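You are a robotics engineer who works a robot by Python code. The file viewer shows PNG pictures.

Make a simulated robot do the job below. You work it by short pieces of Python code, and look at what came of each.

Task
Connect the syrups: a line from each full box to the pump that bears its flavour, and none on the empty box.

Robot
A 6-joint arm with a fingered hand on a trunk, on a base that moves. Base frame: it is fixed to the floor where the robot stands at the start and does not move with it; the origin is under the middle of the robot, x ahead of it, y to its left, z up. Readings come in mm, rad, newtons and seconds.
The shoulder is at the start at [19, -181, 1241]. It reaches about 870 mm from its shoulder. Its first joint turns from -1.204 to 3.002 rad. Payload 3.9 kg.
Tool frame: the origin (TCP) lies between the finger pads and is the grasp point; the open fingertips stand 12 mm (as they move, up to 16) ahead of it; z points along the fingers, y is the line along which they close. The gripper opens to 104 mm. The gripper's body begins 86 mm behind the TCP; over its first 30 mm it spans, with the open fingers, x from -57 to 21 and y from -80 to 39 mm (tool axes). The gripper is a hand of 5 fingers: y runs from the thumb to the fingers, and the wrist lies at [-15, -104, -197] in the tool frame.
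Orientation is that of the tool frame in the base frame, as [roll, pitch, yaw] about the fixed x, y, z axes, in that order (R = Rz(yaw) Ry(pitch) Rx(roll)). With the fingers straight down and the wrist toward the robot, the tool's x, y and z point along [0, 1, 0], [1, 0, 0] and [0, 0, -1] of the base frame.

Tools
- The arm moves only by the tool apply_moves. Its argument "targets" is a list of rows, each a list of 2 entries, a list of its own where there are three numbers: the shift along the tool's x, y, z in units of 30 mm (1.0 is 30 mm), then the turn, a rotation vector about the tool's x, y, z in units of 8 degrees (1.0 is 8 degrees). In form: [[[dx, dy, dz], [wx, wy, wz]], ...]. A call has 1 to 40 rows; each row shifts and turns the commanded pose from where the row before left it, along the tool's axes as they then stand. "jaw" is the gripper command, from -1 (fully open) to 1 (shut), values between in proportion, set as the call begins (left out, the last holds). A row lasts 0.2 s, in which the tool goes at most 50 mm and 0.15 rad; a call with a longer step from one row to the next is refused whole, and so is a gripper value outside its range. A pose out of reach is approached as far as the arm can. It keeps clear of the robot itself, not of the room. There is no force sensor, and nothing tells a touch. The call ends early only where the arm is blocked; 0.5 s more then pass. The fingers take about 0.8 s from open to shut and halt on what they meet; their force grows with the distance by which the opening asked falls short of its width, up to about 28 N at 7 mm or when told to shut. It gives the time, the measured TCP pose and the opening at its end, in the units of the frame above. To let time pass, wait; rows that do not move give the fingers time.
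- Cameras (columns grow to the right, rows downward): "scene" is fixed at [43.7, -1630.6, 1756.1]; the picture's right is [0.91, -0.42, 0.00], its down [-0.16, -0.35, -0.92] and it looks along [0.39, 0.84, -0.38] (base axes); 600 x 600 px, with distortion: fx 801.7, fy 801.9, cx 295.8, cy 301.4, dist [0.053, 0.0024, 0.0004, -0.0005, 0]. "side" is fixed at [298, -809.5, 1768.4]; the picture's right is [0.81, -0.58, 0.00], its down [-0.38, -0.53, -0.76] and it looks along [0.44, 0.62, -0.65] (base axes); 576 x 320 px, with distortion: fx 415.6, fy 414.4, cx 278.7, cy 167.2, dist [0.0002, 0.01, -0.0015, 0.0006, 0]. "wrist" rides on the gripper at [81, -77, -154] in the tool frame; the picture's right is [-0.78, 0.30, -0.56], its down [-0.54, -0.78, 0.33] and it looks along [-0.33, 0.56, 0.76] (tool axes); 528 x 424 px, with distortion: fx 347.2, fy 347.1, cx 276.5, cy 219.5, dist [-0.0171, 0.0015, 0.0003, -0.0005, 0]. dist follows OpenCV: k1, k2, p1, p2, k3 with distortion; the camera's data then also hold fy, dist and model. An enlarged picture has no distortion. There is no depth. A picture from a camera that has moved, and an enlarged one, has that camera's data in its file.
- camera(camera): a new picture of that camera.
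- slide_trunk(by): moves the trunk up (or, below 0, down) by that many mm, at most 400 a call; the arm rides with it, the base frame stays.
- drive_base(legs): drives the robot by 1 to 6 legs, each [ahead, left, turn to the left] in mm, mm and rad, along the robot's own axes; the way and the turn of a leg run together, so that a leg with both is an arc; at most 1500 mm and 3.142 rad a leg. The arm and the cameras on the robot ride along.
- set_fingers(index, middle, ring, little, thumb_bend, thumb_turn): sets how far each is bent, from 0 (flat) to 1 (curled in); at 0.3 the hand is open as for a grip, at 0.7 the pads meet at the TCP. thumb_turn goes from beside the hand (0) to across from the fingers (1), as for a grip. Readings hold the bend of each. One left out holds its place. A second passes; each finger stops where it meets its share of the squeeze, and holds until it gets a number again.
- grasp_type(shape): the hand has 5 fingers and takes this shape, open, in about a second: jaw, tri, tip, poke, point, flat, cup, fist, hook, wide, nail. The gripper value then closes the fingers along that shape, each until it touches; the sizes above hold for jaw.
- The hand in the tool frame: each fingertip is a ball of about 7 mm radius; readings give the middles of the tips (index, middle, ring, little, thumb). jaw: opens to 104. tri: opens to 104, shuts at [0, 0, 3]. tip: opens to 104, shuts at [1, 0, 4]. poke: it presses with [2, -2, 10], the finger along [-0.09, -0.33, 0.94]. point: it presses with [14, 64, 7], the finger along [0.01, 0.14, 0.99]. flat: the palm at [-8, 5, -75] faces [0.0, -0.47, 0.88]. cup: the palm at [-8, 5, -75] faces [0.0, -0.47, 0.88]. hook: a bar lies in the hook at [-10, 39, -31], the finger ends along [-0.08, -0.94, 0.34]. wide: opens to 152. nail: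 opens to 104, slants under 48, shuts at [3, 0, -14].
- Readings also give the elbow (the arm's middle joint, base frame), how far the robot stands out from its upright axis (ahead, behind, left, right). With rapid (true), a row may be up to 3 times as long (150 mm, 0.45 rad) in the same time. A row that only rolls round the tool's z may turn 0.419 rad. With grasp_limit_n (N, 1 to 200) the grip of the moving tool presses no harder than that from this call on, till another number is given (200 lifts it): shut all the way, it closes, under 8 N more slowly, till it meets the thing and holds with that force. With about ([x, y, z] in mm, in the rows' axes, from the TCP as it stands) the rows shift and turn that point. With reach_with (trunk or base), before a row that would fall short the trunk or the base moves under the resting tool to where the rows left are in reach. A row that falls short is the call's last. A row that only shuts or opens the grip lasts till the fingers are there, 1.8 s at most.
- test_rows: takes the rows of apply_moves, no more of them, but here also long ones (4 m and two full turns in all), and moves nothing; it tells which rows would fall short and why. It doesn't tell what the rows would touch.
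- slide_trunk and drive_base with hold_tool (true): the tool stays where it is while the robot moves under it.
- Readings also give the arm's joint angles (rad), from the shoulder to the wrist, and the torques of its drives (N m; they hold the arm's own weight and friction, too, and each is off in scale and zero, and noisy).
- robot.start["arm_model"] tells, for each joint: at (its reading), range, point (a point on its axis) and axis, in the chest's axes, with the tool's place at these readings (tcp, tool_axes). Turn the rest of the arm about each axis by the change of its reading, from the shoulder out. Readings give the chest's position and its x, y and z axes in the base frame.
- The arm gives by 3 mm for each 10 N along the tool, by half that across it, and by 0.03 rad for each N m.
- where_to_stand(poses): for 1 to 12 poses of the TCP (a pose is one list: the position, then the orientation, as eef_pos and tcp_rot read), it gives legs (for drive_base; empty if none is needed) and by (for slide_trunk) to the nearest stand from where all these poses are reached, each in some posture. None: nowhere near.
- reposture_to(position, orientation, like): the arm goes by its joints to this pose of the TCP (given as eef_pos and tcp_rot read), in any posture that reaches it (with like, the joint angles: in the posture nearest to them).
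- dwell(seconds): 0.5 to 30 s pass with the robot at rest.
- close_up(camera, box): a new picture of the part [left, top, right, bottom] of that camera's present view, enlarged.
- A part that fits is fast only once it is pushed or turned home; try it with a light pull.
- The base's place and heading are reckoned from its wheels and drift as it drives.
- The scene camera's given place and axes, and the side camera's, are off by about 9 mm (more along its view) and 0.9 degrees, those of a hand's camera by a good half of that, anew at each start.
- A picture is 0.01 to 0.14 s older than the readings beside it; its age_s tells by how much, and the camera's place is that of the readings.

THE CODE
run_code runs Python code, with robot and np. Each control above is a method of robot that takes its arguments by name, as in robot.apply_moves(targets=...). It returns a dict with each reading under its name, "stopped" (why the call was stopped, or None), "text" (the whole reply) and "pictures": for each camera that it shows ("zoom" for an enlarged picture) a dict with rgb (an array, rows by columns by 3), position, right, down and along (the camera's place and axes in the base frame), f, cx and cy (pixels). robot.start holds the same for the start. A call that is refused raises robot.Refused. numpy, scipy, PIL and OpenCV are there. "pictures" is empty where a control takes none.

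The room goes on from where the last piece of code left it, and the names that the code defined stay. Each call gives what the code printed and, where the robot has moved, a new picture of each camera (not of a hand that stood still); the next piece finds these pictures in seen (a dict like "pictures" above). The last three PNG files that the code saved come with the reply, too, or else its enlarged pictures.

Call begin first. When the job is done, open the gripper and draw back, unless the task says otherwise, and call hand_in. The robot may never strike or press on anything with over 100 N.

Request:
begin()

```text
The code runs in /workdir/runs/start0.
time: 0.0
eef_pos: [354.4, -334.0, 1234.0]
tcp_rot: [3.141, -0.001, 1.572]
grip_width: 103.4
shape: jaw
bend: [0.3, 0.3, 0.3, 0.3, 0.3, 0.97]
fingertips: [[6.3, 58.0, 3.2], [-11.6, 59.1, 4.1], [-28.4, 58.4, 0.3], [-43.0, 56.4, -19.0], [-0.2, -59.3, 2.6]]
joint angles: [0.648, 1.763, 0.0, 2.419, 1.672, -1.407, 0.841]
joint torques: [6.01, 9.7, -1.04, -1.97, -1.22, 0.63, -0.09]
elbow: [6.0, -507.8, 1309.2]
trunk travel left (down, up): [-345.0, 112.0]
robot x, y, heading: [-0.6, 0.3, 0.001]
stands out: [430.0, 284.0, 284.0, 586.0]
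chest position: [-21.2, -3.8, 1241.7]
chest axes: [[0.9994, 0.0001, -0.0344], [0.0, 1.0, 0.0037], [0.0344, -0.0037, 0.9994]]
at 0 s; pictures: scene, wrist, side
```

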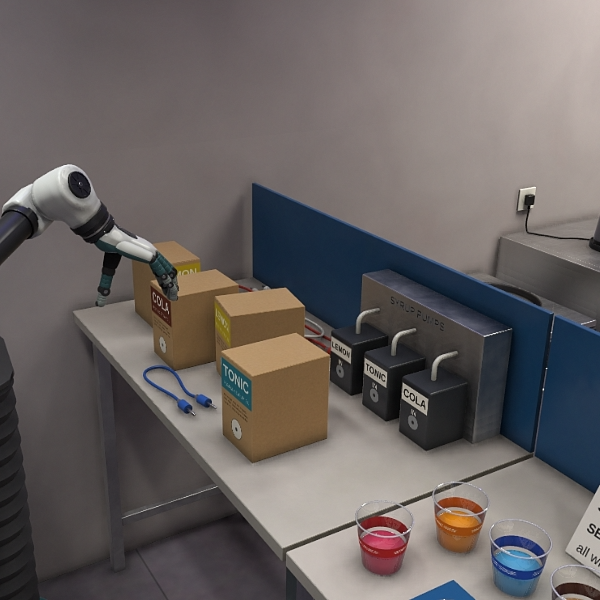

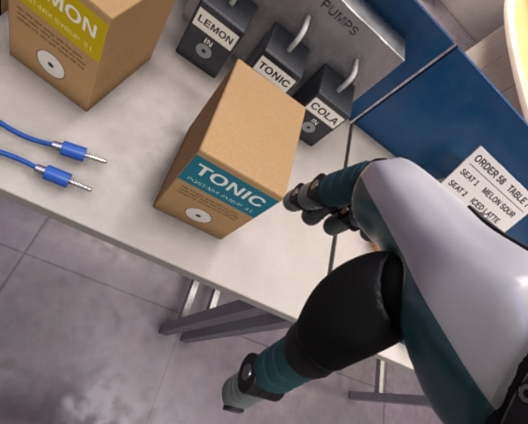

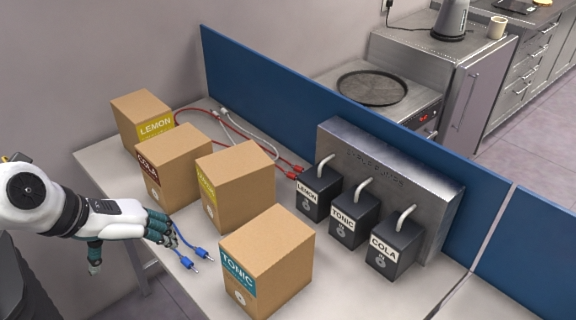

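```python
print(robot.start.keys())
print(robot.start['arm_model'])
for k,v in robot.start['pictures'].items():
    print(k,{a:b for a,b in v.items() if a!='rgb'})
from PIL import Image
def zoom(cam,box,name):
    r=robot.close_up(camera=cam,box=box)
    p=r['pictures']['zoom']
    Image.fromarray(p['rgb']).save(name)
    print(name,p['rgb'].shape,{a:b for a,b in p.items() if a!='rgb'})
    return p
z1=zoom('side',[100,70,260,200],'a.png')
z2=zoom('side',[160,80,320,200],'b.png')
z3=zoom('scene',[120,220,340,440],'c.png')
```

```text
dict_keys(['stopped', 'text', 'time', 'eef_pos', 'tcp_rot', 'grip_width', 'shape', 'bend', 'fingertips', 'joint angles', 'joint torques', 'elbow', 'trunk travel left (down, up)', 'robot x, y, heading', 'stands out', 'chest position', 'chest axes', 'pictures', 'arm_model'])
{'at': [0.64734, 1.76191, 0.0, 2.4192, 1.67203, -1.40708, 0.84142], 'range': [[-1.15192, 2.96706], [-0.40143, 2.56563], [0.0, 0.0], [0.03491, 2.51327], [-2.86234, 2.86234], [-2.00713, 2.00713], [-3.00197, 3.00197]], 'point': [[40.0, -107.1, 1.5], [40.0, -176.7, 1.7], [28.6, -274.2, 17.1], [25.9, -501.4, 71.1], [101.0, -449.2, 115.0], [263.2, -338.2, 202.4], [297.8, -338.4, 159.7]], 'axis': [[-0.0001, -1.0, 0.0037], [-0.7977, -0.0021, -0.603], [0.0, 0.0, 0.0], [-0.592, 0.1929, 0.7825], [0.6134, 0.7376, 0.2823], [0.5798, -0.6633, 0.4731], [0.629, -0.0046, -0.7774]], 'slides': [False, False, False, False, False, False, False], 'tcp': [374.4, -324.3, 8.8], 'tool_axes': [[-0.0004, 1.0, -0.0063], [0.9994, 0.0006, 0.0345], [0.0345, -0.0062, -0.9994]]}
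scene {'position': array([   43.7, -1630.6,  1756.1]), 'right': array([ 0.9064, -0.4224,  0.    ]), 'down': array([-0.162 , -0.3476, -0.9236]), 'along': array([ 0.3901,  0.8371, -0.3834]), 'f': 801.7, 'cx': 295.8, 'cy': 301.4, 'fy': 801.9, 'dist': array([ 0.053 ,  0.0024,  0.0004, -0.0005,  0.    ]), 'model': 'radial', 'age_s': 0.025}
wrist {'position': array([ 275.3, -252.6, 1387.3]), 'right': array([ 0.2967, -0.7762,  0.5563]), 'down': array([-0.7765, -0.5352, -0.3326]), 'along': array([ 0.556 , -0.3332, -0.7615]), 'f': 347.2, 'cx': 276.5, 'cy': 219.5, 'fy': 347.1, 'dist': array([-0.0171,  0.0015,  0.0003, -0.0005,  0.    ]), 'model': 'radial', 'age_s': 0.017}
side {'position': array([ 298. , -809.5, 1768.4]), 'right': array([ 0.8133, -0.5819,  0.    ]), 'down': array([-0.3783, -0.5288, -0.7597]), 'along': array([ 0.4421,  0.6179, -0.6502]), 'f': 415.6, 'cx': 278.7, 'cy': 167.2, 'fy': 414.4, 'dist': array([ 0.0002,  0.01  , -0.0015,  0.0006,  0.    ]), 'model': 'radial', 'age_s': 0.046}
a.png (320, 576, 3) {'position': array([ 298. , -809.5, 1768.4]), 'right': array([ 0.8133, -0.5819,  0.    ]), 'down': array([-0.3783, -0.5288, -0.7597]), 'along': array([ 0.4421,  0.6179, -0.6502]), 'f': 1020.1, 'cx': 530.3, 'cy': 238.9, 'age_s': 0.046}
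b.png (320, 576, 3) {'position': array([ 298. , -809.5, 1768.4]), 'right': array([ 0.8133, -0.5819,  0.    ]), 'down': array([-0.3783, -0.5288, -0.7597]), 'along': array([ 0.4421,  0.6179, -0.6502]), 'f': 1105.8, 'cx': 391.0, 'cy': 232.3, 'age_s': 0.046}
c.png (600, 600, 3) {'position': array([   43.7, -1630.6,  1756.1]), 'right': array([ 0.9064, -0.4224,  0.    ]), 'down': array([-0.162 , -0.3476, -0.9236]), 'along': array([ 0.3901,  0.8371, -0.3834]), 'f': 2189.5, 'cx': 478.9, 'cy': 222.1, 'age_s': 0.025}
at 0 s; pictures: a.png, b.png, c.png
```

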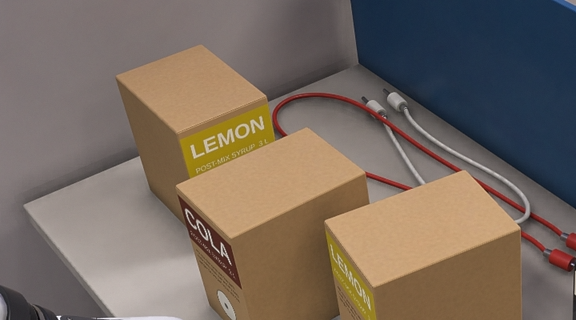

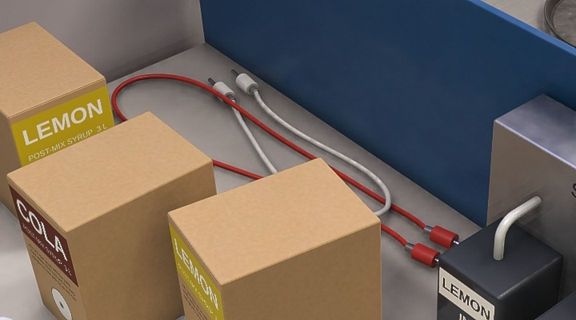

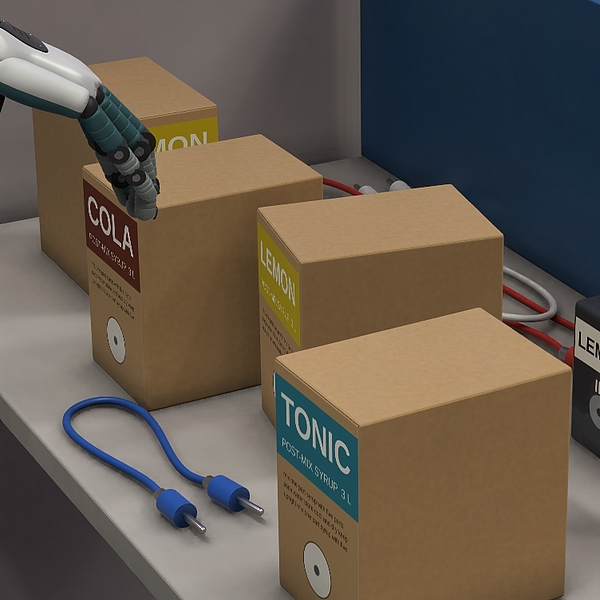

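```python
z1=zoom('scene',[310,260,520,470],'a.png')
z2=zoom('wrist',[0,0,260,260],'b.png')
z3=zoom('wrist',[150,0,400,200],'c.png')
```

```text
a.png (600, 600, 3) {'position': array([   43.7, -1630.6,  1756.1]), 'right': array([ 0.9064, -0.4224,  0.    ]), 'down': array([-0.162 , -0.3476, -0.9236]), 'along': array([ 0.3901,  0.8371, -0.3834]), 'f': 2295.8, 'cx': -40.2, 'cy': 118.5, 'age_s': 0.025}
b.png (425, 528, 3) {'position': array([ 275.3, -252.6, 1387.3]), 'right': array([ 0.2967, -0.7762,  0.5563]), 'down': array([-0.7765, -0.5352, -0.3326]), 'along': array([ 0.556 , -0.3332, -0.7615]), 'f': 558.7, 'cx': 451.4, 'cy': 359.2, 'age_s': 0.017}
c.png (425, 528, 3) {'position': array([ 275.3, -252.6, 1387.3]), 'right': array([ 0.2967, -0.7762,  0.5563]), 'down': array([-0.7765, -0.5352, -0.3326]), 'along': array([ 0.556 , -0.3332, -0.7615]), 'f': 726.6, 'cx': 266.9, 'cy': 464.7, 'age_s': 0.017}
at 0 s; pictures: a.png, b.png, c.png
```

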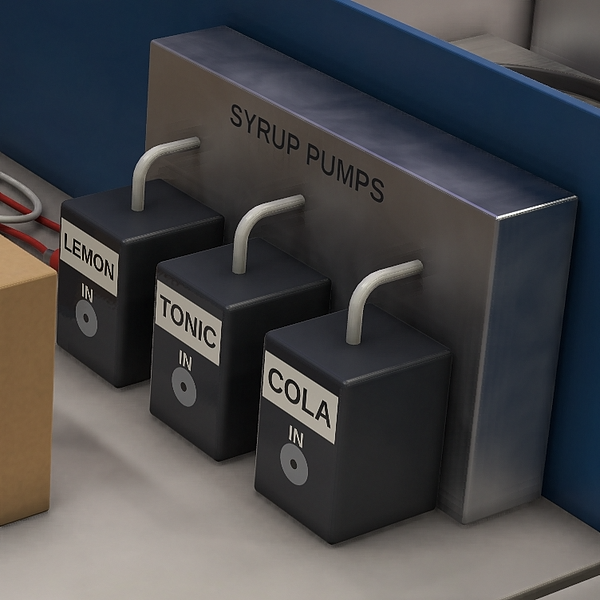

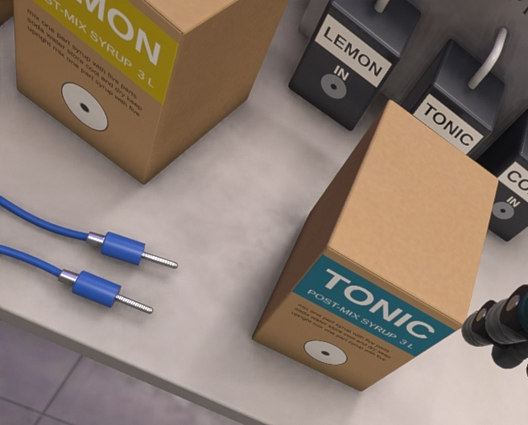

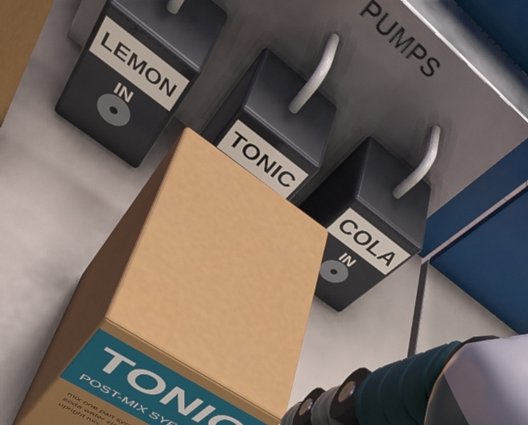

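```python
import cv2
from scipy.spatial.transform import Rotation as Rot
np.set_printoptions(precision=3,suppress=True,linewidth=160)
def camK(p):
    return np.array([[p['f'],0,p['cx']],[0,p.get('fy',p['f']),p['cy']],[0,0,1.]]), np.array(p.get('dist',np.zeros(5)),float)
def camR(p):
    M=np.array([p['right'],p['down'],p['along']],float).T
    u,s,vt=np.linalg.svd(M); return u@vt
def ray(p,uv):
    K,d=camK(p)
    n=cv2.undistortPoints(np.array([[uv]],float),K,d)[0,0]
    v=camR(p)@np.array([n[0],n[1],1]); return np.array(p['position'],float),v/np.linalg.norm(v)
def proj(p,X):
    K,d=camK(p); X=np.atleast_2d(np.array(X,float))
    Xc=(X-p['position'])@camR(p)
    return cv2.projectPoints(Xc,np.zeros(3),np.zeros(3),K,d)[0][:,0]
def tri(obs):
    A=np.zeros((3,3));b=np.zeros(3);rs=[]
    for p,uv in obs:
        o,v=ray(p,uv);M=np.eye(3)-np.outer(v,v);A+=M;b+=M@o;rs.append((o,M))
    X=np.linalg.solve(A,b)
    return X,np.array([np.linalg.norm(M@(X-o)) for o,M in rs])
def onz(p,uv,z):
    o,v=ray(p,uv);return o+v*(z-o[2])/v[2]
S0=robot.start['pictures']
sc,wr,sd=S0['scene'],S0['wrist'],S0['side']
print('tonic port',tri([(sc,(236.5,429)),(wr,(198,215)),(sd,(240,298))]))
print('tonic bot R',tri([(sc,(252,462)),(wr,(221,238))]))
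print('tonic top FR',tri([(sc,(251.5,376)),(wr,(283,200)),(sd,(253,276))]))
print('tonic top FL',tri([(sc,(221,351)),(wr,(198,152)),(sd,(219,241))]))
print('tonic top BL',tri([(sc,(295,333)),(wr,(238,60)),(sd,(280,204))]))
print('tonic top BR',tri([(sc,(330,355)),(wr,(305,107)),(sd,(316,233))]))
print('lemon pump',tri([(sc,(340,371)),(wr,(204,50)),(sd,(305,203))]))
print('cola pump',tri([(sc,(412.5,422)),(wr,(308,125)),(sd,(381,262))]))
print('tonic pump',tri([(sc,(374,395.5)),(sd,(340,231))]))
print('cola box',tri([(sc,(162.5,345)),(sd,(155,195))]))
print('blue1',tri([(sc,(203,400)),(wr,(73,151)),(sd,(201,253))]))
print('blue2',tri([(sc,(184.5,406)),(wr,(57,176)),(sd,(186,262))]))
```

```text
tonic port (array([ 530.465, -330.139,  916.07 ]), array([13.465,  9.861,  4.692]))
tonic bot R (array([ 537.97 , -391.888,  872.365]), array([12.669, 12.669]))
tonic top FR (array([ 536.719, -388.967, 1062.027]), array([10.82 ,  6.402,  6.988]))
tonic top FL (array([ 522.435, -270.763, 1062.823]), array([11.277,  4.975,  7.789]))
tonic top BL (array([ 694.226, -252.144, 1061.692]), array([12.82 ,  5.707,  7.373]))
tonic top BR (array([ 711.752, -370.225, 1060.101]), array([10.792,  7.025,  4.1  ]))
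lemon pump (array([ 835.023, -188.708,  919.578]), array([17.465,  9.1  , 12.096]))
cola pump (array([ 867.404, -445.975,  913.444]), array([15.037,  9.288,  6.049]))
tonic pump (array([ 867.136, -291.551,  886.541]), array([8.61, 8.61]))
cola box (array([509.776, 136.755, 892.261]), array([6.504, 6.504]))
blue1 (array([ 526.08 , -138.246,  884.282]), array([14.517, 11.143,  4.375]))
blue2 (array([ 481.909, -142.956,  882.835]), array([14.499, 11.559,  5.746]))
at 0 s; pictures: none, as the robot has not moved
```

```python
def RPY(r): return Rot.from_euler('xyz',r).as_matrix()
def toRPY(R): return Rot.from_matrix(R).as_euler('xyz')
ST={'last':robot.start}
SHOTS=[]
def cur():
    r=ST['last']; return np.array(r['eef_pos'],float),RPY(r['tcp_rot'])
def rows_to(p0,R0,p1,R1,step=35.,astep=0.11,n=None):
    rv=Rot.from_matrix(R0.T@R1).as_rotvec()
    if n is None: n=max(1,int(np.ceil(max(np.linalg.norm(p1-p0)/step,np.linalg.norm(rv)/astep))))
    rows=[];R=R0.copy();dR=Rot.from_rotvec(rv/n).as_matrix()
    for i in range(n):
        d=R.T@((p1-p0)/n)
        rows.append([list(map(float,d/30)),list(map(float,rv/n/np.radians(8)))]);R=R@dR
    return rows
def show(r,full=False):
    print('t',r['time'],'pos',np.array(r['eef_pos']),'rot',np.array(r['tcp_rot']),'w',r['grip_width'],'stop',r['stopped'])
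    if full: print(r['text'])
def note(r):
    ST['last']=r
    if r.get('pictures') and 'wrist' in r['pictures']:
        SHOTS.append(dict(p=np.array(r['eef_pos'],float),R=RPY(r['tcp_rot']),pics=r['pictures'],r=r))
    return r
def go(p1,R1=None,step=35.,astep=0.11,quiet=False,**kw):
    p0,R0=cur(); p1=np.array(p1,float)
    if R1 is None: R1=R0
    rows=rows_to(p0,R0,p1,R1,step,astep)
    for i in range(0,len(rows),40):
        r=note(robot.apply_moves(targets=rows[i:i+40],**kw))
        if r['stopped']: break
    p,R=cur()
    if not quiet or r['stopped']:
        show(r); print('   err',p-p1,np.degrees(Rot.from_matrix(R@R1.T).as_rotvec()))
    return r
def test(p1,R1):
    p0,R0=cur()
    rv=Rot.from_matrix(R0.T@R1).as_rotvec()
    rows=rows_to(p0,R0,np.array(p1,float),R1,45,0.14)[:40]
    return robot.test_rows(targets=rows)['text']
R0=np.array([[0,1,0],[1,0,0],[0,0,-1.]]).T
def Rz(a): return Rot.from_euler('z',a,degrees=True).as_matrix()
def Ry(a): return Rot.from_euler('y',a,degrees=True).as_matrix()
def Rx(a): return Rot.from_euler('x',a,degrees=True).as_matrix()
print(test([380,-100,1260],R0))
r=go([380,-100,1260],R0)
print(r['text']); print(r['pictures'].keys())
```

```text
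would fall short: row 2, 3, 4, 5, 6 (row 2: joint 2 at its end (1 is at the shoulder); short by 21.0 mm and 0.0 rad; no clear posture reaches the last pose from here; it does with the base 141.0 mm ahead and 141.0 to the left; with reach_with the robot looks for a place from which the rows are in reach)
fingertips at the last pose, as now bent (base frame): [[439.0, -91.0, 1259.0], [440.0, -108.0, 1258.0], [440.0, -125.0, 1262.0], [438.0, -140.0, 1281.0], [322.0, -97.0, 1260.0]]
t 1.6 pos [ 360.5 -276.4 1239.3] rot [ 3.14  -0.005  1.572] w 103.7 stop None
   err [ -19.5 -176.4  -20.7] [ 0.287 -0.091  0.069]
time: 1.6
eef_pos: [360.5, -276.4, 1239.3]
tcp_rot: [3.14, -0.005, 1.572]
grip_width: 103.7
shape: jaw
bend: [0.3, 0.3, 0.3, 0.3, 0.3, 0.97]
fingertips: [[6.3, 58.0, 3.2], [-11.6, 59.1, 4.1], [-28.4, 58.4, 0.3], [-43.0, 56.4, -19.0], [-0.2, -59.3, 2.6]]
joint angles: [0.361, 2.573, 0.0, 2.454, 2.049, -0.613, 0.808]
joint torques: [4.15, 7.02, -0.97, -4.57, -0.88, 0.71, -0.14]
elbow: [-40.9, -362.9, 1512.9]
out of reach, approached as far as the arm can: row 2 (row 2: joint 2 at its end (1 is at the shoulder); short by 8.0 mm and 0.0 rad)
joints allow a turn about the tool's z of: [0.0, -0.698]
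trunk travel left (down, up): [-345.0, 112.0]
robot x, y, heading: [-0.6, 0.2, 0.001]
stands out: [436.0, 284.0, 284.0, 440.0]
chest position: [-21.4, -4.2, 1241.6]
chest axes: [[0.9994, 0.0002, -0.0343], [0.0, 1.0, 0.004], [0.0343, -0.004, 0.9994]]
dict_keys([])
at 2 s; pictures: scene, wrist, side
```

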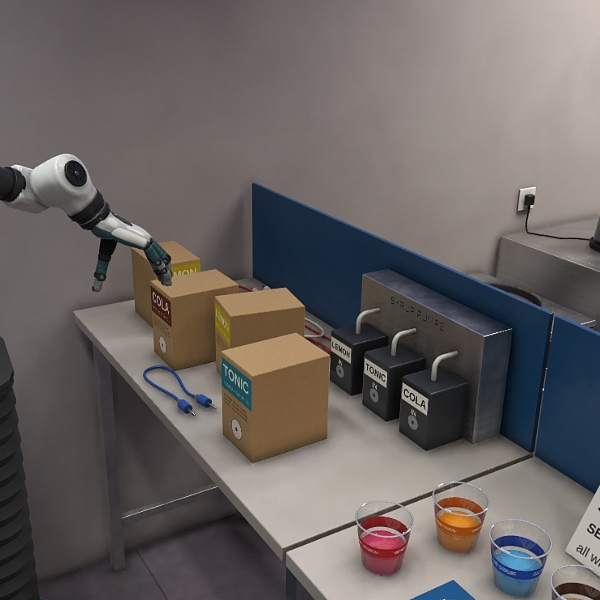

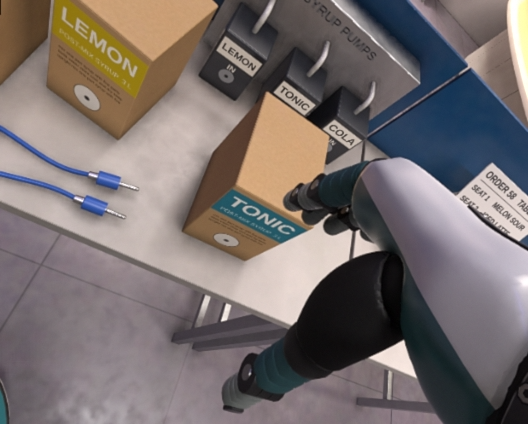

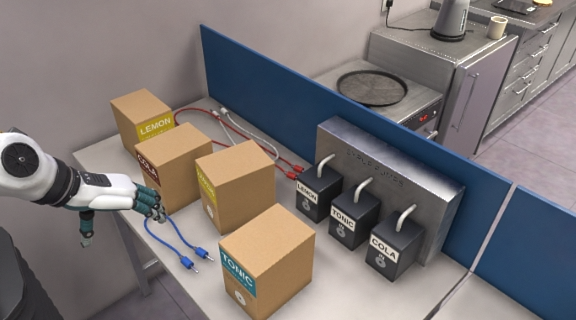

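```python
AM=robot.start['arm_model']
q_at=np.array(AM['at']);QR=np.array(AM['range']);AP=np.array(AM['point']);AX=np.array(AM['axis'])
TA=np.array(AM['tool_axes']).T;u,s,vt=np.linalg.svd(TA);TA=u@vt;TP=np.array(AM['tcp'])
ACT=[0,1,3,4,5,6]
def rodr(a,t):
    a=a/np.linalg.norm(a);K=np.array([[0,-a[2],a[1]],[a[2],0,-a[0]],[-a[1],a[0],0]]);return np.eye(3)+np.sin(t)*K+(1-np.cos(t))*K@K
def fk(q,full=False):
    R=np.eye(3);t=np.zeros(3);pts=[];axs=[]
    for i in ACT:
        pts.append(R@AP[i]+t);axs.append(R@AX[i])
        Ri=rodr(AX[i],q[i]-q_at[i]);ti=AP[i]-Ri@AP[i]
        t=R@ti+t;R=R@Ri
    if full: return R@TP+t,R@TA,np.array(pts),np.array(axs)
    return R@TP+t,R@TA
def chest(r=None):
    r=r or ST['last']; C=np.array(r['chest axes']).T;u,s,vt=np.linalg.svd(C);return np.array(r['chest position'],float),u@vt
def ik(p,R,q0,ch=None,it=60):
    cp,cR=ch or chest(); pl=cR.T@(np.array(p,float)-cp);Rl=cR.T@R;q=np.array(q0,float).copy()
    for k in range(it):
        pp,RR,pts,axs=fk(q,True)
        e=np.r_[pl-pp,300*Rot.from_matrix(Rl@RR.T).as_rotvec()]
        if np.linalg.norm(e)<0.05:break
        J=np.r_[np.cross(axs,pp-pts).T,300*axs.T]
        dq=J.T@np.linalg.solve(J@J.T+25*np.eye(6),e)
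        m=np.abs(dq).max()
        if m>0.4:dq*=0.4/m
        q[ACT]+=dq;q=np.clip(q,QR[:,0],QR[:,1])
    return q,np.linalg.norm(e)
def margin(q): return np.minimum(q-QR[:,0],QR[:,1]-q)[ACT].min()
r=ST['last'];cp,cR=chest();p,R=fk(r['joint angles']);print(cR@p+cp,toRPY(cR@R))
p,R,pts,axs=fk(q_at,True);print(pts,axs)
print('wrist in tool',R.T@(pts[4]-p),R.T@(pts[5]-p),R.T@axs[5])
print(np.linalg.norm(pts[2]-pts[1]),np.linalg.norm(pts[4]-pts[2]))
def snap(cams=('wrist',)):
    pics={}
    for c in cams:
        r=robot.camera(camera=c);pics.update(r['pictures'])
    ST['last']={**ST['last'],**{k:v for k,v in r.items() if k!='pictures'}}
    p,R=cur();SHOTS.append(dict(p=p,R=R,pics=pics,r=ST['last']));return len(SHOTS)-1
SHOTS.append(dict(p=np.array(robot.start['eef_pos']),R=RPY(robot.start['tcp_rot']),pics=S0,r=robot.start))
r=robot.camera(camera='wrist');print(r['text'],r.keys())
```

```text
[ 359.895 -270.759 1242.008] [ 3.141 -0.001  1.571]
[[  40.  -107.1    1.5]
 [  40.  -176.7    1.7]
 [  25.9 -501.4   71.1]
 [ 101.  -449.2  115. ]
 [ 263.2 -338.2  202.4]
 [ 297.8 -338.4  159.7]] [[-0.    -1.     0.004]
 [-0.798 -0.002 -0.603]
 [-0.592  0.193  0.782]
 [ 0.613  0.738  0.282]
 [ 0.58  -0.663  0.473]
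 [ 0.629 -0.005 -0.777]]
wrist in tool [ -15.068 -104.463 -197.231] [ -15.014  -71.357 -153.362] [0.    0.602 0.799]
332.3330558340533 316.5204890682434
taken dict_keys(['stopped', 'text', 'taken', 'pictures'])
at 2 s; pictures: none, as the robot has not moved
```

```python
def snap(cams=('wrist',)):
    pics={}
    for c in cams:
        r=robot.camera(camera=c);pics.update(r['pictures'])
    p,R=cur();SHOTS.append(dict(p=p,R=R,pics=pics,r=ST['last']));return len(SHOTS)-1
def path_ok(poses,q0=None,ch=None,verbose=True):
    p0,Ra=cur();q=np.array(ST['last']['joint angles']) if q0 is None else q0
    ok=True
    for p1,R1 in poses:
        p1=np.array(p1,float);rv=Rot.from_matrix(Ra.T@R1).as_rotvec()
        n=max(2,int(max(np.linalg.norm(p1-p0)/30,np.linalg.norm(rv)/0.1)));worst=0;mm=9;dq=0
        for i in range(1,n+1):
            qn,e=ik(p0+(p1-p0)*i/n,Ra@Rot.from_rotvec(rv*i/n).as_matrix(),q,ch);dq=max(dq,np.abs(qn-q).max());q=qn;worst=max(worst,e);mm=min(mm,margin(q))
        cp,cR=ch or chest();pts=fk(q,True)[2]@cR.T+cp
        if verbose:print(p1,'err %.1f marg %.2f dq %.2f'%(worst,mm,dq),q[ACT].round(2),'elb',pts[2].round(),'wr',pts[4].round())
        ok&=worst<1;p0,Ra=p1,R1
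    return ok
snap(('wrist','scene','side'))
path_ok([([480,-280,1200],R0),([560,-150,1180],R0),([560,0,1180],Rz(30)@R0),([520,150,1170],Rz(60)@R0),([560,150,1170],Rz(90)@R0),([650,-100,1170],Rz(30)@R0)])
```

```text
[ 480. -280. 1200.] err 74.2 marg 0.00 dq 0.15 [-0.12  2.57  2.14  2.17 -0.29  0.7 ] elb [  91. -361. 1511.] wr [ 370. -338. 1366.]
[ 560. -150. 1180.] err 203.5 marg 0.00 dq 0.80 [-0.39  2.57  2.06  1.64  0.04  1.59] elb [ 159. -361. 1483.] wr [ 421. -332. 1307.]
[ 560.    0. 1180.] err 355.5 marg 0.00 dq 0.55 [-0.46  2.57  2.07  1.88  0.5   1.21] elb [ 177. -361. 1471.] wr [ 416. -340. 1265.]
[ 520.  150. 1170.] err 508.2 marg 0.00 dq 0.10 [-0.52  2.57  2.2   2.05  0.98  0.81] elb [ 191. -361. 1461.] wr [ 385. -326. 1214.]
[ 560.  150. 1170.] err 488.7 marg 0.00 dq 0.14 [-0.66  2.57  1.81  1.39  0.97  0.83] elb [ 220. -361. 1435.] wr [ 474. -360. 1246.]
[ 650. -100. 1170.] err 421.9 marg 0.00 dq 0.20 [-0.68  2.57  1.55  0.76  0.43  1.93] elb [ 223. -361. 1431.] wr [ 510. -367. 1302.]
at 2 s; pictures: none, as the robot has not moved
```

```python
print('table FL corner',tri([(sc,(73,310)),(sd,(72,154))]))
print('table BL corner',tri([(sc,(253,277)),(sd,(209,96))]))
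print('partition top L',tri([(sc,(252,183)),(sd,(200,24))]))
print('partition top R',tri([(sc,(553,314)),(sd,(513,185))]))
print('table BR',tri([(sc,(532,455)),(sd,(468,274))]))
for n,uv in dict(FR=(286,551),FL=(73,310),BL=(253,277),BR=(532,455)).items(): print(n,onz(sc,uv,860))
print('wall floor',onz(sc,(40,580),0),onz(sc,(235,512),0),'leg',onz(sc,(118,570),0))
print('panel',tri([(sc,(361,274)),(sd,(317,125))]),tri([(sc,(484,336)),(sd,(449,201))]))
print('far lemon top',tri([(sc,(133,245)),(sd,(110,99))]),tri([(sc,(173,241)),(sd,(142,88))]),tri([(sc,(200,259)),(sd,(172,108))]))
print('red plugs',onz(sd,(300,168),880),onz(sd,(291,176),880),'white',onz(sd,(215,113),880),onz(sd,(224,110),880))
r=go([354.4,-334,1234],R0)
r=note(robot.slide_trunk(by=100));print(r['text'])
```

```text
table FL corner (array([364.796, 545.9  , 852.718]), array([6.21, 6.21]))
table BL corner (array([962.32 , 654.191, 824.208]), array([8.141, 8.141]))
partition top L (array([ 976.161,  681.816, 1130.871]), array([7.494, 7.494]))
partition top R (array([1079.758, -569.996, 1155.071]), array([7.024, 7.024]))
table BR (array([1070.89 , -572.376,  844.23 ]), array([5.917, 5.917]))
FR [ 484.15 -647.07  860.  ]
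FL [357.27  534.668 860.   ]
BL [917.899 563.93  860.   ]
BR [1044.796 -593.302  860.   ]
wall floor [166.334 503.123  -0.   ] [828.643 555.921  -0.   ] leg [392.841 442.575   0.   ]
panel (array([ 944.776,  -80.308, 1089.986]), array([8.315, 8.315])) (array([ 988.755, -492.343, 1094.962]), array([9.038, 9.038]))
far lemon top (array([ 537.056,  499.469, 1038.517]), array([3.223, 3.223])) (array([ 660.149,  532.338, 1023.904]), array([1.676, 1.676])) (array([ 685.379,  348.145, 1024.9  ]), array([6.885, 6.885]))
red plugs [956.498  -9.21  880.   ] [908.791 -23.638 880.   ] white [889.651 442.171 880.   ] [928.769 440.499 880.   ]
t 2.8 pos [ 353.9 -331.  1234.7] rot [3.141 0.003 1.57 ] w 103.7 stop None
   err [-0.5  3.   0.7] [-0.172 -0.034 -0.046]
time: 4.6
eef_pos: [355.0, -332.1, 1332.7]
tcp_rot: [3.141, 0.001, 1.571]
grip_width: 103.7
shape: jaw
bend: [0.3, 0.3, 0.3, 0.3, 0.3, 0.97]
fingertips: [[6.3, 58.0, 3.2], [-11.6, 59.1, 4.1], [-28.4, 58.4, 0.3], [-43.0, 56.4, -19.0], [-0.2, -59.3, 2.6]]
joint angles: [0.494, 1.943, 0.0, 2.405, 1.707, -1.197, 0.833]
joint torques: [6.28, 10.41, -1.04, -2.67, -1.14, 0.67, -0.14]
elbow: [-20.3, -489.3, 1462.6]
trunk travel left (down, up): [-445.0, 12.0]
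robot x, y, heading: [-0.6, 0.3, 0.001]
stands out: [430.0, 284.0, 284.0, 574.0]
chest position: [-29.6, -5.8, 1343.4]
chest axes: [[1.0, 0.0, -0.0006], [0.0, 1.0, 0.0039], [0.0006, -0.0039, 1.0]]
at 5 s; pictures: scene, wrist, side
```

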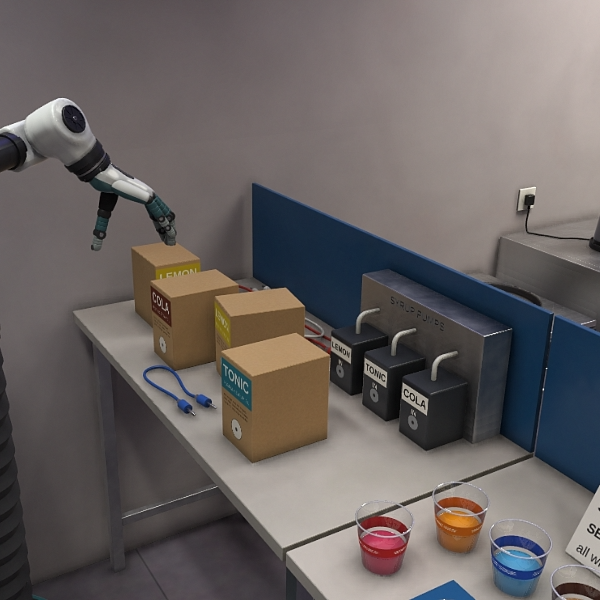

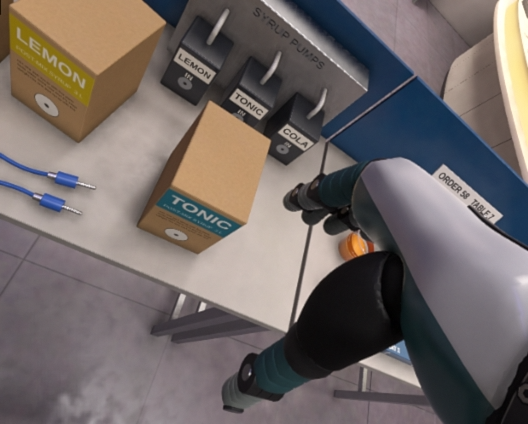

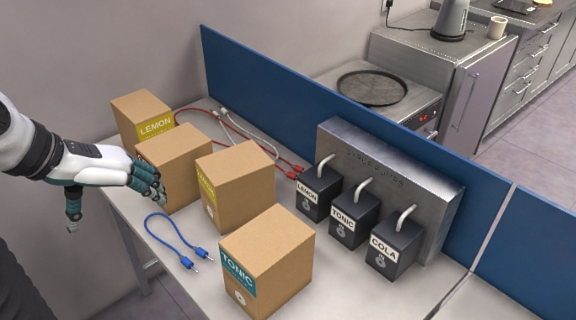

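```python
CP=np.array([81,-77,-154.]);
p,R=np.array(robot.start['eef_pos']),RPY(robot.start['tcp_rot'])
CP=R.T@(wr['position']-p);CR=R.T@camR(wr);print(CP,CR)
snap()
cands=[([480,-420,1250],R0),([560,-380,1180],Rz(20)@R0),([600,-330,1170],Rz(50)@R0),([480,-350,1130],Ry(-30)@Rz(30)@R0),([400,-450,1050],Ry(-30)@Rz(30)@R0),([400,-560,1080],Rz(30)@Ry(-30)@Rz(30)@R0),([560,-560,1180],Rz(70)@R0),([560,-450,1220],Rz(-20)@R0)]
path_ok(cands)
for p,R in cands:
    cam=dict(wr);cam['position']=p+R@CP;M=R@CR;cam['right'],cam['down'],cam['along']=M.T
    print(proj(cam,[[530,-330,916],[835,-188,919],[867,-446,913],[526,-138,884],[522,-270,1062]]).round().tolist())
```

```text
[  81.648  -78.911 -153.265] [[-0.776 -0.535 -0.335]
 [ 0.296 -0.777  0.555]
 [-0.557  0.332  0.761]]
[ 480. -420. 1250.] err 0.0 marg 0.18 dq 0.17 [-0.16  2.16  1.97  1.71 -0.62  0.58] elb [  69. -458. 1521.] wr [ 376. -435. 1447.]
[ 560. -380. 1180.] err 131.9 marg 0.00 dq 0.81 [-0.71  2.57  1.39  2.86 -0.5  -0.88] elb [ 213. -363. 1536.] wr [ 467. -467. 1387.]
[ 600. -330. 1170.] err 292.4 marg 0.00 dq 0.15 [-0.93  2.57  0.95  2.86 -1.06 -1.38] elb [ 251. -363. 1486.] wr [ 500. -529. 1397.]
[ 480. -350. 1130.] err 367.7 marg 0.00 dq 0.43 [-0.31  1.95  1.99  2.86  0.08 -1.95] elb [  76. -489. 1453.] wr [ 332. -437. 1282.]
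[ 400. -450. 1050.] err 340.2 marg 0.00 dq 0.44 [-0.57  1.81  1.48  2.86 -0.44 -2.34] elb [  78. -504. 1394.] wr [ 306. -590. 1199.]
[ 400. -560. 1080.] err 222.2 marg 0.00 dq 0.52 [ 0.11  1.35  1.05  2.44 -1.39 -1.78] elb [  48. -505. 1276.] wr [ 285. -702. 1209.]
[ 560. -560. 1180.] err 92.4 marg 0.00 dq 0.44 [ 1.34  0.62  0.62  0.73 -2.01 -1.72] elb [ 280. -374. 1312.] wr [ 510. -577. 1382.]
[ 560. -450. 1220.] err 80.5 marg 0.00 dq 0.84 [ 0.91  0.52  1.54  0.3  -1.83  0.21] elb [ 255. -348. 1192.] wr [ 457. -428. 1417.]
[[88.0, 264.0], [117.0, 61.0], [250.0, 146.0], [-74.0, 192.0], [41.0, 200.0]]
[[93.0, 313.0], [202.0, 105.0], [312.0, 222.0], [-40.0, 185.0], [55.0, 232.0]]
[[78.0, 346.0], [281.0, 196.0], [342.0, 354.0], [46.0, 180.0], [76.0, 248.0]]
[[88.0, 345.0], [186.0, 180.0], [268.0, 302.0], [-48.0, 181.0], [160.0, 206.0]]
[[146.0, 193.0], [212.0, 107.0], [287.0, 225.0], [27.0, 52.0], [219.0, 46.0]]
[[172.0, 187.0], [265.0, 183.0], [310.0, 293.0], [135.0, 102.0], [242.0, 85.0]]
[[152.0, 148.0], [322.0, 140.0], [340.0, 272.0], [163.0, 60.0], [192.0, 35.0]]
[[11.0, 351.0], [-51.0, 65.0], [169.0, 126.0], [-272.0, 345.0], [-122.0, 350.0]]
at 5 s; pictures: none, as the robot has not moved
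```

```python
rng=np.random.default_rng(0)
def ik_all(p,R,ch=None,n=24):
    sols=[]
    for k in range(n):
        q0=rng.uniform(QR[:,0],QR[:,1]);q,e=ik(p,R,q0,ch,40)
        if e<0.5 and not any(np.abs(q-s).max()<0.05 for s in sols):sols.append(q)
    return sols
for p,R in [([354,-332,1332],R0)]+cands:
    print(p)
    cp,cR=chest()
    for q in ik_all(p,R): print('    ',q[ACT].round(2),round(margin(q),2),(cR@fk(q,True)[2][2]+cp).round())
```

```text
[354, -332, 1332]
     [ 0.9   1.23  1.99 -1.78  1.94 -2.71] 0.07 [ 115. -495. 1299.]
     [ 0.76  1.37  2.41  1.52 -1.8   0.84] 0.11 [  77. -507. 1317.]
     [ 0.42  1.91  1.99 -1.35  1.23 -2.72] 0.28 [  -7. -495. 1457.]
     [ 0.56  1.78  2.41  1.65 -1.35  0.84] 0.11 [  -1. -506. 1419.]
[480, -420, 1250]
     [-0.16  2.16  1.97  1.71 -0.62  0.58] 0.41 [  69. -458. 1521.]
     [ 0.73  0.87  1.93  0.92 -1.88  0.28] 0.13 [ 175. -435. 1204.]
[560, -380, 1180]
     [ 0.86  0.75  1.26 -2.22  1.62  2.66] 0.35 [ 214. -407. 1207.]
     [ 0.82  0.56  1.6   0.77 -1.79 -0.22] 0.22 [ 236. -358. 1175.]
     [-0.71  2.33  1.42 -0.07  0.47  2.14] 0.23 [ 182. -422. 1499.]
[600, -330, 1170]
     [ 1.05  0.4   1.22  0.84 -1.87 -0.76] 0.14 [ 289. -313. 1217.]
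     [ 1.09  0.55  0.85 -2.25  1.72  2.06] 0.28 [ 274. -355. 1239.]
     [-0.98  2.55  1.13  0.42  0.88  1.49] 0.01 [ 255. -367. 1474.]
[480, -350, 1130]
[400, -450, 1050]
[400, -560, 1080]
     [-1.14  2.01  0.73 -2.48 -1.5  -2.36] 0.01 [ 152. -481. 1377.]
     [ 0.11  1.35  1.05  2.44 -1.39 -1.78] 0.42 [  48. -505. 1276.]
     [-1.06  1.79  0.99  0.47  1.34  0.58] 0.09 [  88. -505. 1354.]
     [ 0.23  1.15  0.69 -0.9   1.58  1.1 ] 0.43 [  70. -484. 1218.]
[560, -560, 1180]
[560, -450, 1220]
     [-0.55  2.47  1.69  1.73 -0.42  1.01] 0.09 [ 172. -387. 1550.]
     [ 0.91  0.52  1.54  0.3  -1.83  0.21] 0.18 [ 255. -348. 1192.]
at 5 s; pictures: none, as the robot has not moved
```

```python
def q7(q6): return [q6[0],q6[1],0.,q6[2],q6[3],q6[4],q6[5]]
def repost(p,R,like):
    r=note(robot.reposture_to(position=list(map(float,p)),orientation=list(map(float,toRPY(R))),like=list(map(float,like))));show(r);print(r['joint angles']);return r
r=repost([480,-420,1250],R0,q7([0.73,0.87,1.93,0.92,-1.88,0.28]));snap(('wrist','scene','side'))
path_ok([([560,-380,1180],Rz(20)@R0),([600,-330,1170],Rz(50)@R0),([560,-450,1220],Rz(-20)@R0),([480,-350,1130],Ry(-20)@Rz(10)@R0),([400,-400,1050],Ry(-25)@Rz(10)@R0),([400,-300,1000],Ry(-10)@Rz(-20)@R0)])
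```

```text
t 7.5 pos [ 481.1 -420.2 1250. ] rot [3.139 0.002 1.567] w 103.7 stop None
[-0.152, 2.171, 0.0, 1.977, 1.696, -0.623, 0.604]
[ 560. -380. 1180.] err 131.2 marg 0.00 dq 0.83 [-0.7   2.57  1.39  2.86 -0.5  -0.88] elb [ 213. -363. 1536.] wr [ 468. -467. 1388.]
[ 600. -330. 1170.] err 291.8 marg 0.00 dq 0.15 [-0.93  2.57  0.96  2.86 -1.06 -1.38] elb [ 251. -363. 1486.] wr [ 500. -528. 1398.]
[ 560. -450. 1220.] err 269.9 marg 0.00 dq 0.43 [-0.55  2.47  1.69  1.73 -0.42  1.01] elb [ 172. -388. 1550.] wr [ 457. -428. 1417.]
[ 480. -350. 1130.] err 0.0 marg 0.24 dq 0.42 [-0.39  1.57  2.18  0.39 -0.54  1.12] elb [  39. -513. 1334.] wr [ 318. -383. 1281.]
[ 400. -400. 1050.] err 187.3 marg 0.24 dq 1.04 [-0.75  1.38  1.93 -0.51 -0.18  1.68] elb [ -11. -507. 1277.] wr [ 247. -413. 1138.]
[ 400. -300. 1000.] err 64.7 marg 0.12 dq 0.40 [-1.03  2.12  2.28 -0.12 -1.02  2.51] elb [ 175. -464. 1408.] wr [ 264. -278. 1176.]
at 8 s; pictures: scene, wrist, side
```

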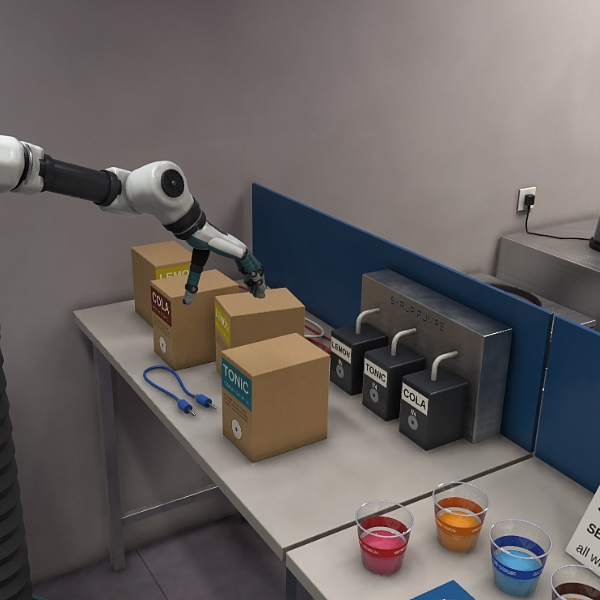

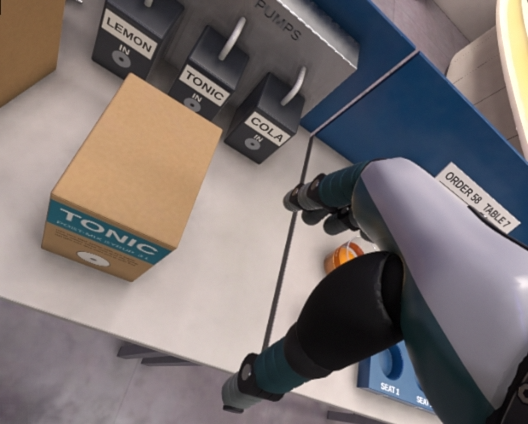

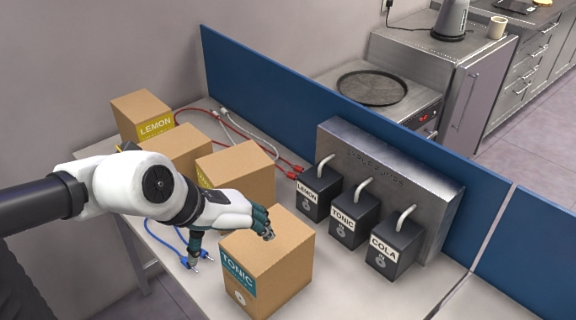

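```python
print(r['text'])
for p,R in [([560,-380,1250],Ry(-30)@R0),([560,-380,1250],Ry(-45)@R0),([560,-380,1200],Ry(-30)@Rz(20)@R0),([400,-400,1150],Ry(-10)@R0)]:
    print(p)
    cp,cR=chest()
    for q in ik_all(p,R,n=40): print('    ',q[ACT].round(2),round(margin(q),2),(cR@fk(q,True)[2][2]+cp).round())
```

```text
time: 7.5
eef_pos: [481.1, -420.2, 1250.0]
tcp_rot: [3.139, 0.002, 1.567]
grip_width: 103.7
shape: jaw
bend: [0.3, 0.3, 0.3, 0.3, 0.3, 0.97]
fingertips: [[6.3, 58.0, 3.2], [-11.6, 59.1, 4.1], [-28.4, 58.4, 0.3], [-43.0, 56.4, -19.0], [-0.2, -59.3, 2.6]]
joint angles: [-0.152, 2.171, 0.0, 1.977, 1.696, -0.623, 0.604]
joint torques: [11.34, 12.65, -0.94, -2.36, -0.9, 0.72, -0.07]
elbow: [63.5, -456.2, 1525.0]
trunk travel left (down, up): [-445.0, 12.0]
robot x, y, heading: [-0.6, 0.3, 0.001]
stands out: [556.0, 284.0, 284.0, 537.0]
chest position: [-29.1, -5.6, 1343.2]
chest axes: [[1.0, 0.0, -0.001], [0.0, 1.0, 0.0037], [0.001, -0.0037, 1.0]]
[560, -380, 1250]
     [-0.38  1.97  1.93  0.06 -0.35  1.91] 0.59 [  86. -488. 1452.]
     [ 0.49  0.77  2.04  0.6  -1.25  0.34] 0.48 [ 148. -413. 1148.]
     [ 0.52  1.07  1.73 -2.17  1.   -2.97] 0.03 [ 115. -473. 1221.]
[560, -380, 1250]
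     [-0.42  1.85  1.86 -0.65 -0.46  2.47] 0.54 [  76. -500. 1416.]
     [ 0.23  0.87  2.08  0.4  -0.79  0.55] 0.43 [  88. -436. 1144.]
     [ 0.25  1.27  1.84 -2.34  0.54 -2.62] 0.38 [  64. -498. 1256.]
[560, -380, 1200]
     [-0.51  2.24  1.6  -1.99 -0.21 -2.35] 0.32 [ 138. -442. 1509.]
     [ 0.36  0.9   1.97  0.92 -1.01 -0.04] 0.54 [ 111. -442. 1162.]
     [-0.48  2.3   1.93  2.5   0.29 -0.52] 0.27 [ 139. -430. 1525.]
     [ 0.41  1.04  1.59 -1.84  0.86  2.7 ] 0.31 [ 104. -468. 1202.]
[400, -400, 1150]
at 8 s; pictures: none, as the robot has not moved
```

```python
r=repost([560,-380,1250],Ry(-30)@R0,q7([0.49,0.77,2.04,0.6,-1.25,0.34]));snap(('wrist','scene','side'))
path_ok([([560,-380,1180],Rz(20)@R0),([600,-330,1170],Rz(50)@R0),([560,-380,1170],Rz(-20)@R0),([520,-330,1130],Ry(-20)@Rz(10)@R0),([420,-400,1050],Ry(-25)@Rz(10)@R0),([400,-300,1000],Ry(-10)@Rz(-20)@R0)])
```

```text
t 10.5 pos [ 560.5 -379.9 1249.7] rot [2.616 0.    1.575] w 103.7 stop None
[-0.374, 1.977, 0.0, 1.937, 0.065, -0.356, 1.913]
[ 560. -380. 1180.] err 41.2 marg 0.02 dq 0.94 [-0.58  2.54  1.85  2.17 -0.05  0.12] elb [ 186. -370. 1555.] wr [ 434. -395. 1362.]
[ 600. -330. 1170.] err 66.1 marg 0.02 dq 1.08 [-0.97  2.55  1.13  0.41  0.88  1.49] elb [ 255. -367. 1473.] wr [ 544. -420. 1367.]
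[ 560. -380. 1170.] err 210.6 marg 0.00 dq 0.26 [-0.68  2.52  1.43 -0.95  0.41  3.  ] elb [ 204. -376. 1532.] wr [ 464. -361. 1373.]
[ 520. -330. 1130.] err 357.5 marg 0.00 dq 1.29 [-0.63  2.04  1.94 -0.3  -0.32  2.18] elb [ 123. -479. 1444.] wr [ 358. -363. 1281.]
[ 420. -400. 1050.] err 66.8 marg 0.37 dq 0.87 [-0.66  1.41  1.9  -0.57 -0.22  1.8 ] elb [   3. -510. 1283.] wr [ 270. -418. 1162.]
[ 400. -300. 1000.] err 47.3 marg 0.20 dq 0.57 [-0.14  0.24  2.3  -0.06 -1.4   0.49] elb [  -4. -262. 1020.] wr [ 264. -278. 1176.]
at 10 s; pictures: scene, wrist, side
```

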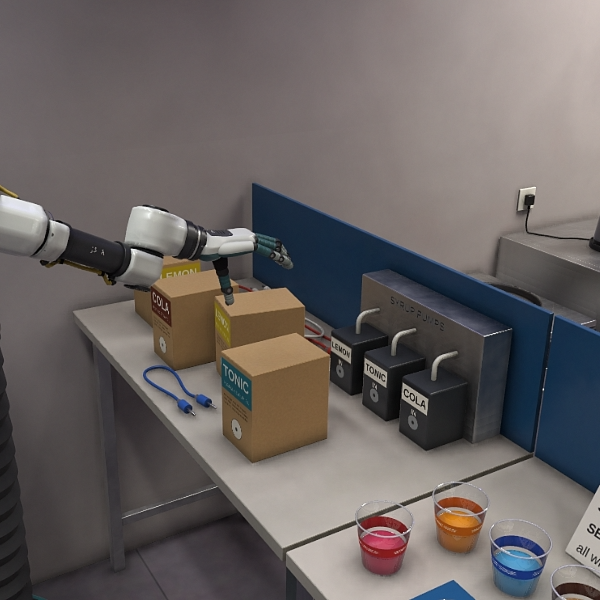

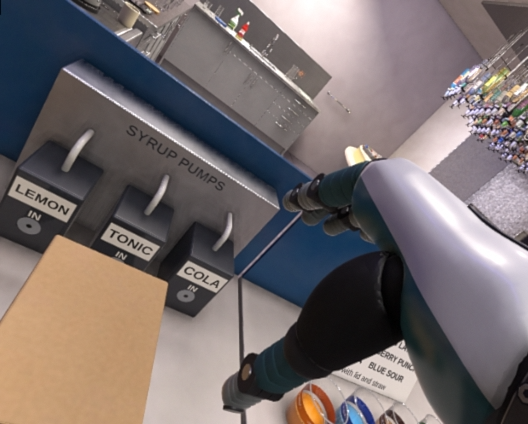

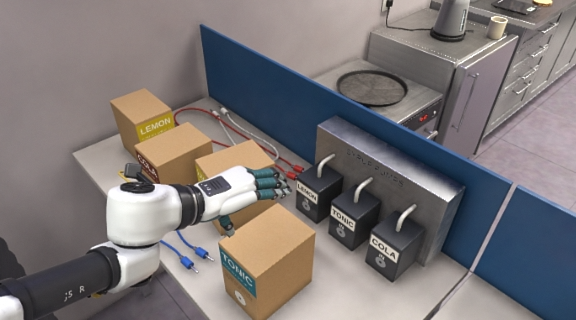

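```python
def fkw(q,ch=None):
    cp,cR=ch or chest();p,R=fk(q);return cR@p+cp,cR@R
qa=np.array(ST['last']['joint angles']);qb=np.array(q7([0.49,0.77,2.04,0.6,-1.25,0.34]))
for s in np.linspace(0,1,7):
    q=qa+(qb-qa)*s;p,R=fkw(q);print(q[ACT].round(2),p.round(),toRPY(R))
```

```text
[-0.37  1.98  1.94  0.06 -0.36  1.91] [ 560. -377. 1251.] [2.617 0.003 1.573]
[-0.23  1.78  1.95  0.15 -0.5   1.65] [ 556. -432. 1282.] [2.495 0.019 1.442]
[-0.09  1.57  1.97  0.24 -0.65  1.39] [ 545. -472. 1290.] [2.447 0.012 1.33 ]
[ 0.06  1.37  1.99  0.33 -0.8   1.13] [ 538. -489. 1281.] [ 2.464 -0.002  1.269]
[ 0.2   1.17  2.01  0.42 -0.95  0.86] [ 538. -479. 1264.] [ 2.518 -0.014  1.283]
[ 0.35  0.97  2.02  0.51 -1.1   0.6 ] [ 547. -441. 1251.] [ 2.577 -0.016  1.384]
[ 0.49  0.77  2.04  0.6  -1.25  0.34] [ 560. -380. 1252.] [ 2.61  -0.     1.568]
at 10 s; pictures: none, as the robot has not moved
```

```python
for s in [0.2,0.55]:
    q=qa+(qb-qa)*s;p,R=fkw(q)
    try: r=repost(p,R,q)
    except robot.Refused as e: print('refused',e)
```

```text
t 11.8 pos [ 553.5 -440.5 1285.6] rot [2.481 0.019 1.418] w 103.7 stop None
[-0.204, 1.752, 0.0, 1.965, 0.175, -0.539, 1.611]
t 13.3 pos [ 535.2 -488.4 1275.4] rot [ 2.479 -0.005  1.264] w 103.7 stop None
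[-0.003, 1.447, 0.0, 1.997, 0.311, -0.785, 1.23]
at 13 s; pictures: scene, wrist, side
```

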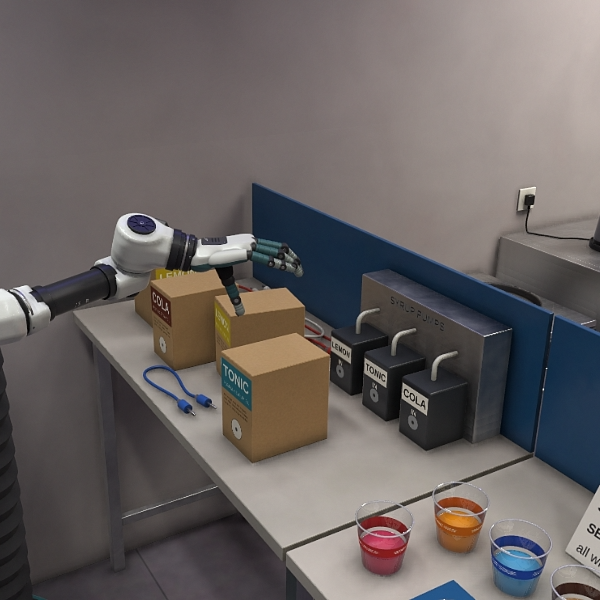

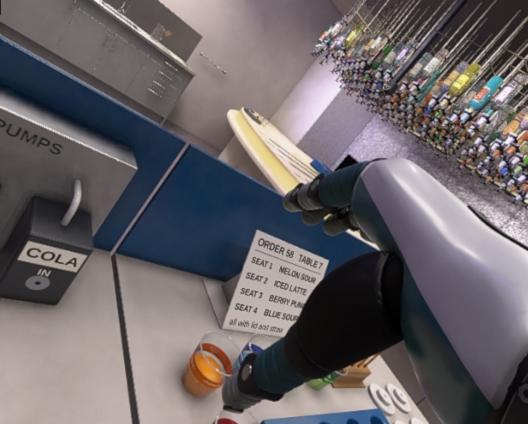

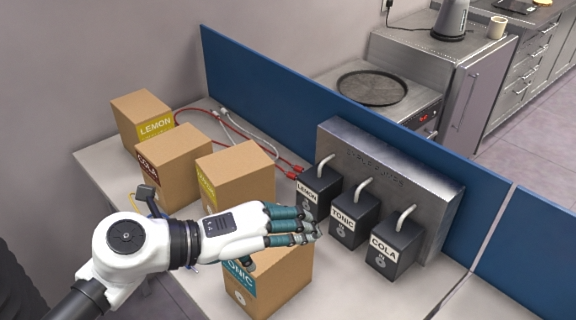

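```python
snap(('wrist','scene','side'))
for s in [0.75,1.0]:
    q=qa+(qb-qa)*s;p,R=fkw(q)
    try: r=repost(p,R,q)
    except robot.Refused as e: print('refused',e)
snap(('wrist','scene','side'))
path_ok([([560,-380,1180],Rz(20)@Ry(-10)@R0),([600,-330,1170],Rz(50)@Ry(-10)@R0),([560,-380,1150],Rz(-20)@R0),([520,-330,1130],Ry(-20)@Rz(10)@R0),([420,-350,1080],Ry(-25)@Rz(10)@R0),([400,-300,1000],Ry(-10)@Rz(-20)@R0)])
```

```text
t 14.5 pos [ 541.2 -463.4 1256.1] rot [ 2.552 -0.019  1.327] w 103.7 stop None
[-0.178, 1.656, 0.0, 1.988, 0.293, -0.654, 1.478]
t 15.9 pos [ 560.7 -381.4 1252.6] rot [ 2.608 -0.004  1.566] w 103.7 stop None
[-0.372, 1.976, 0.0, 1.939, 0.052, -0.367, 1.929]
[ 560. -380. 1180.] err 16.9 marg 0.32 dq 0.71 [-0.56  2.25  1.86  1.22 -0.    0.82] elb [ 147. -441. 1502.] wr [ 423. -426. 1347.]
[ 600. -330. 1170.] err 0.0 marg 0.09 dq 0.86 [-0.95  2.48  1.24  0.62  0.84  1.26] elb [ 241. -386. 1470.] wr [ 523. -445. 1346.]
[ 560. -380. 1150.] err 220.7 marg 0.00 dq 0.37 [-0.72  2.52  1.42 -0.97  0.37  3.  ] elb [ 212. -375. 1525.] wr [ 465. -361. 1353.]
[ 520. -330. 1130.] err 356.4 marg 0.00 dq 1.10 [-0.63  2.03  1.94 -0.3  -0.32  2.17] elb [ 123. -479. 1444.] wr [ 358. -363. 1281.]
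[ 420. -350. 1080.] err 150.7 marg 0.15 dq 0.97 [-0.62  1.28  2.36  0.36 -0.45  0.73] elb [ -20. -500. 1247.] wr [ 246. -345. 1189.]
[ 400. -300. 1000.] err 52.3 marg 0.16 dq 0.32 [-0.14  0.24  2.3  -0.06 -1.4   0.49] elb [  -4. -262. 1020.] wr [ 264. -278. 1176.]
at 16 s; pictures: scene, wrist, side
```

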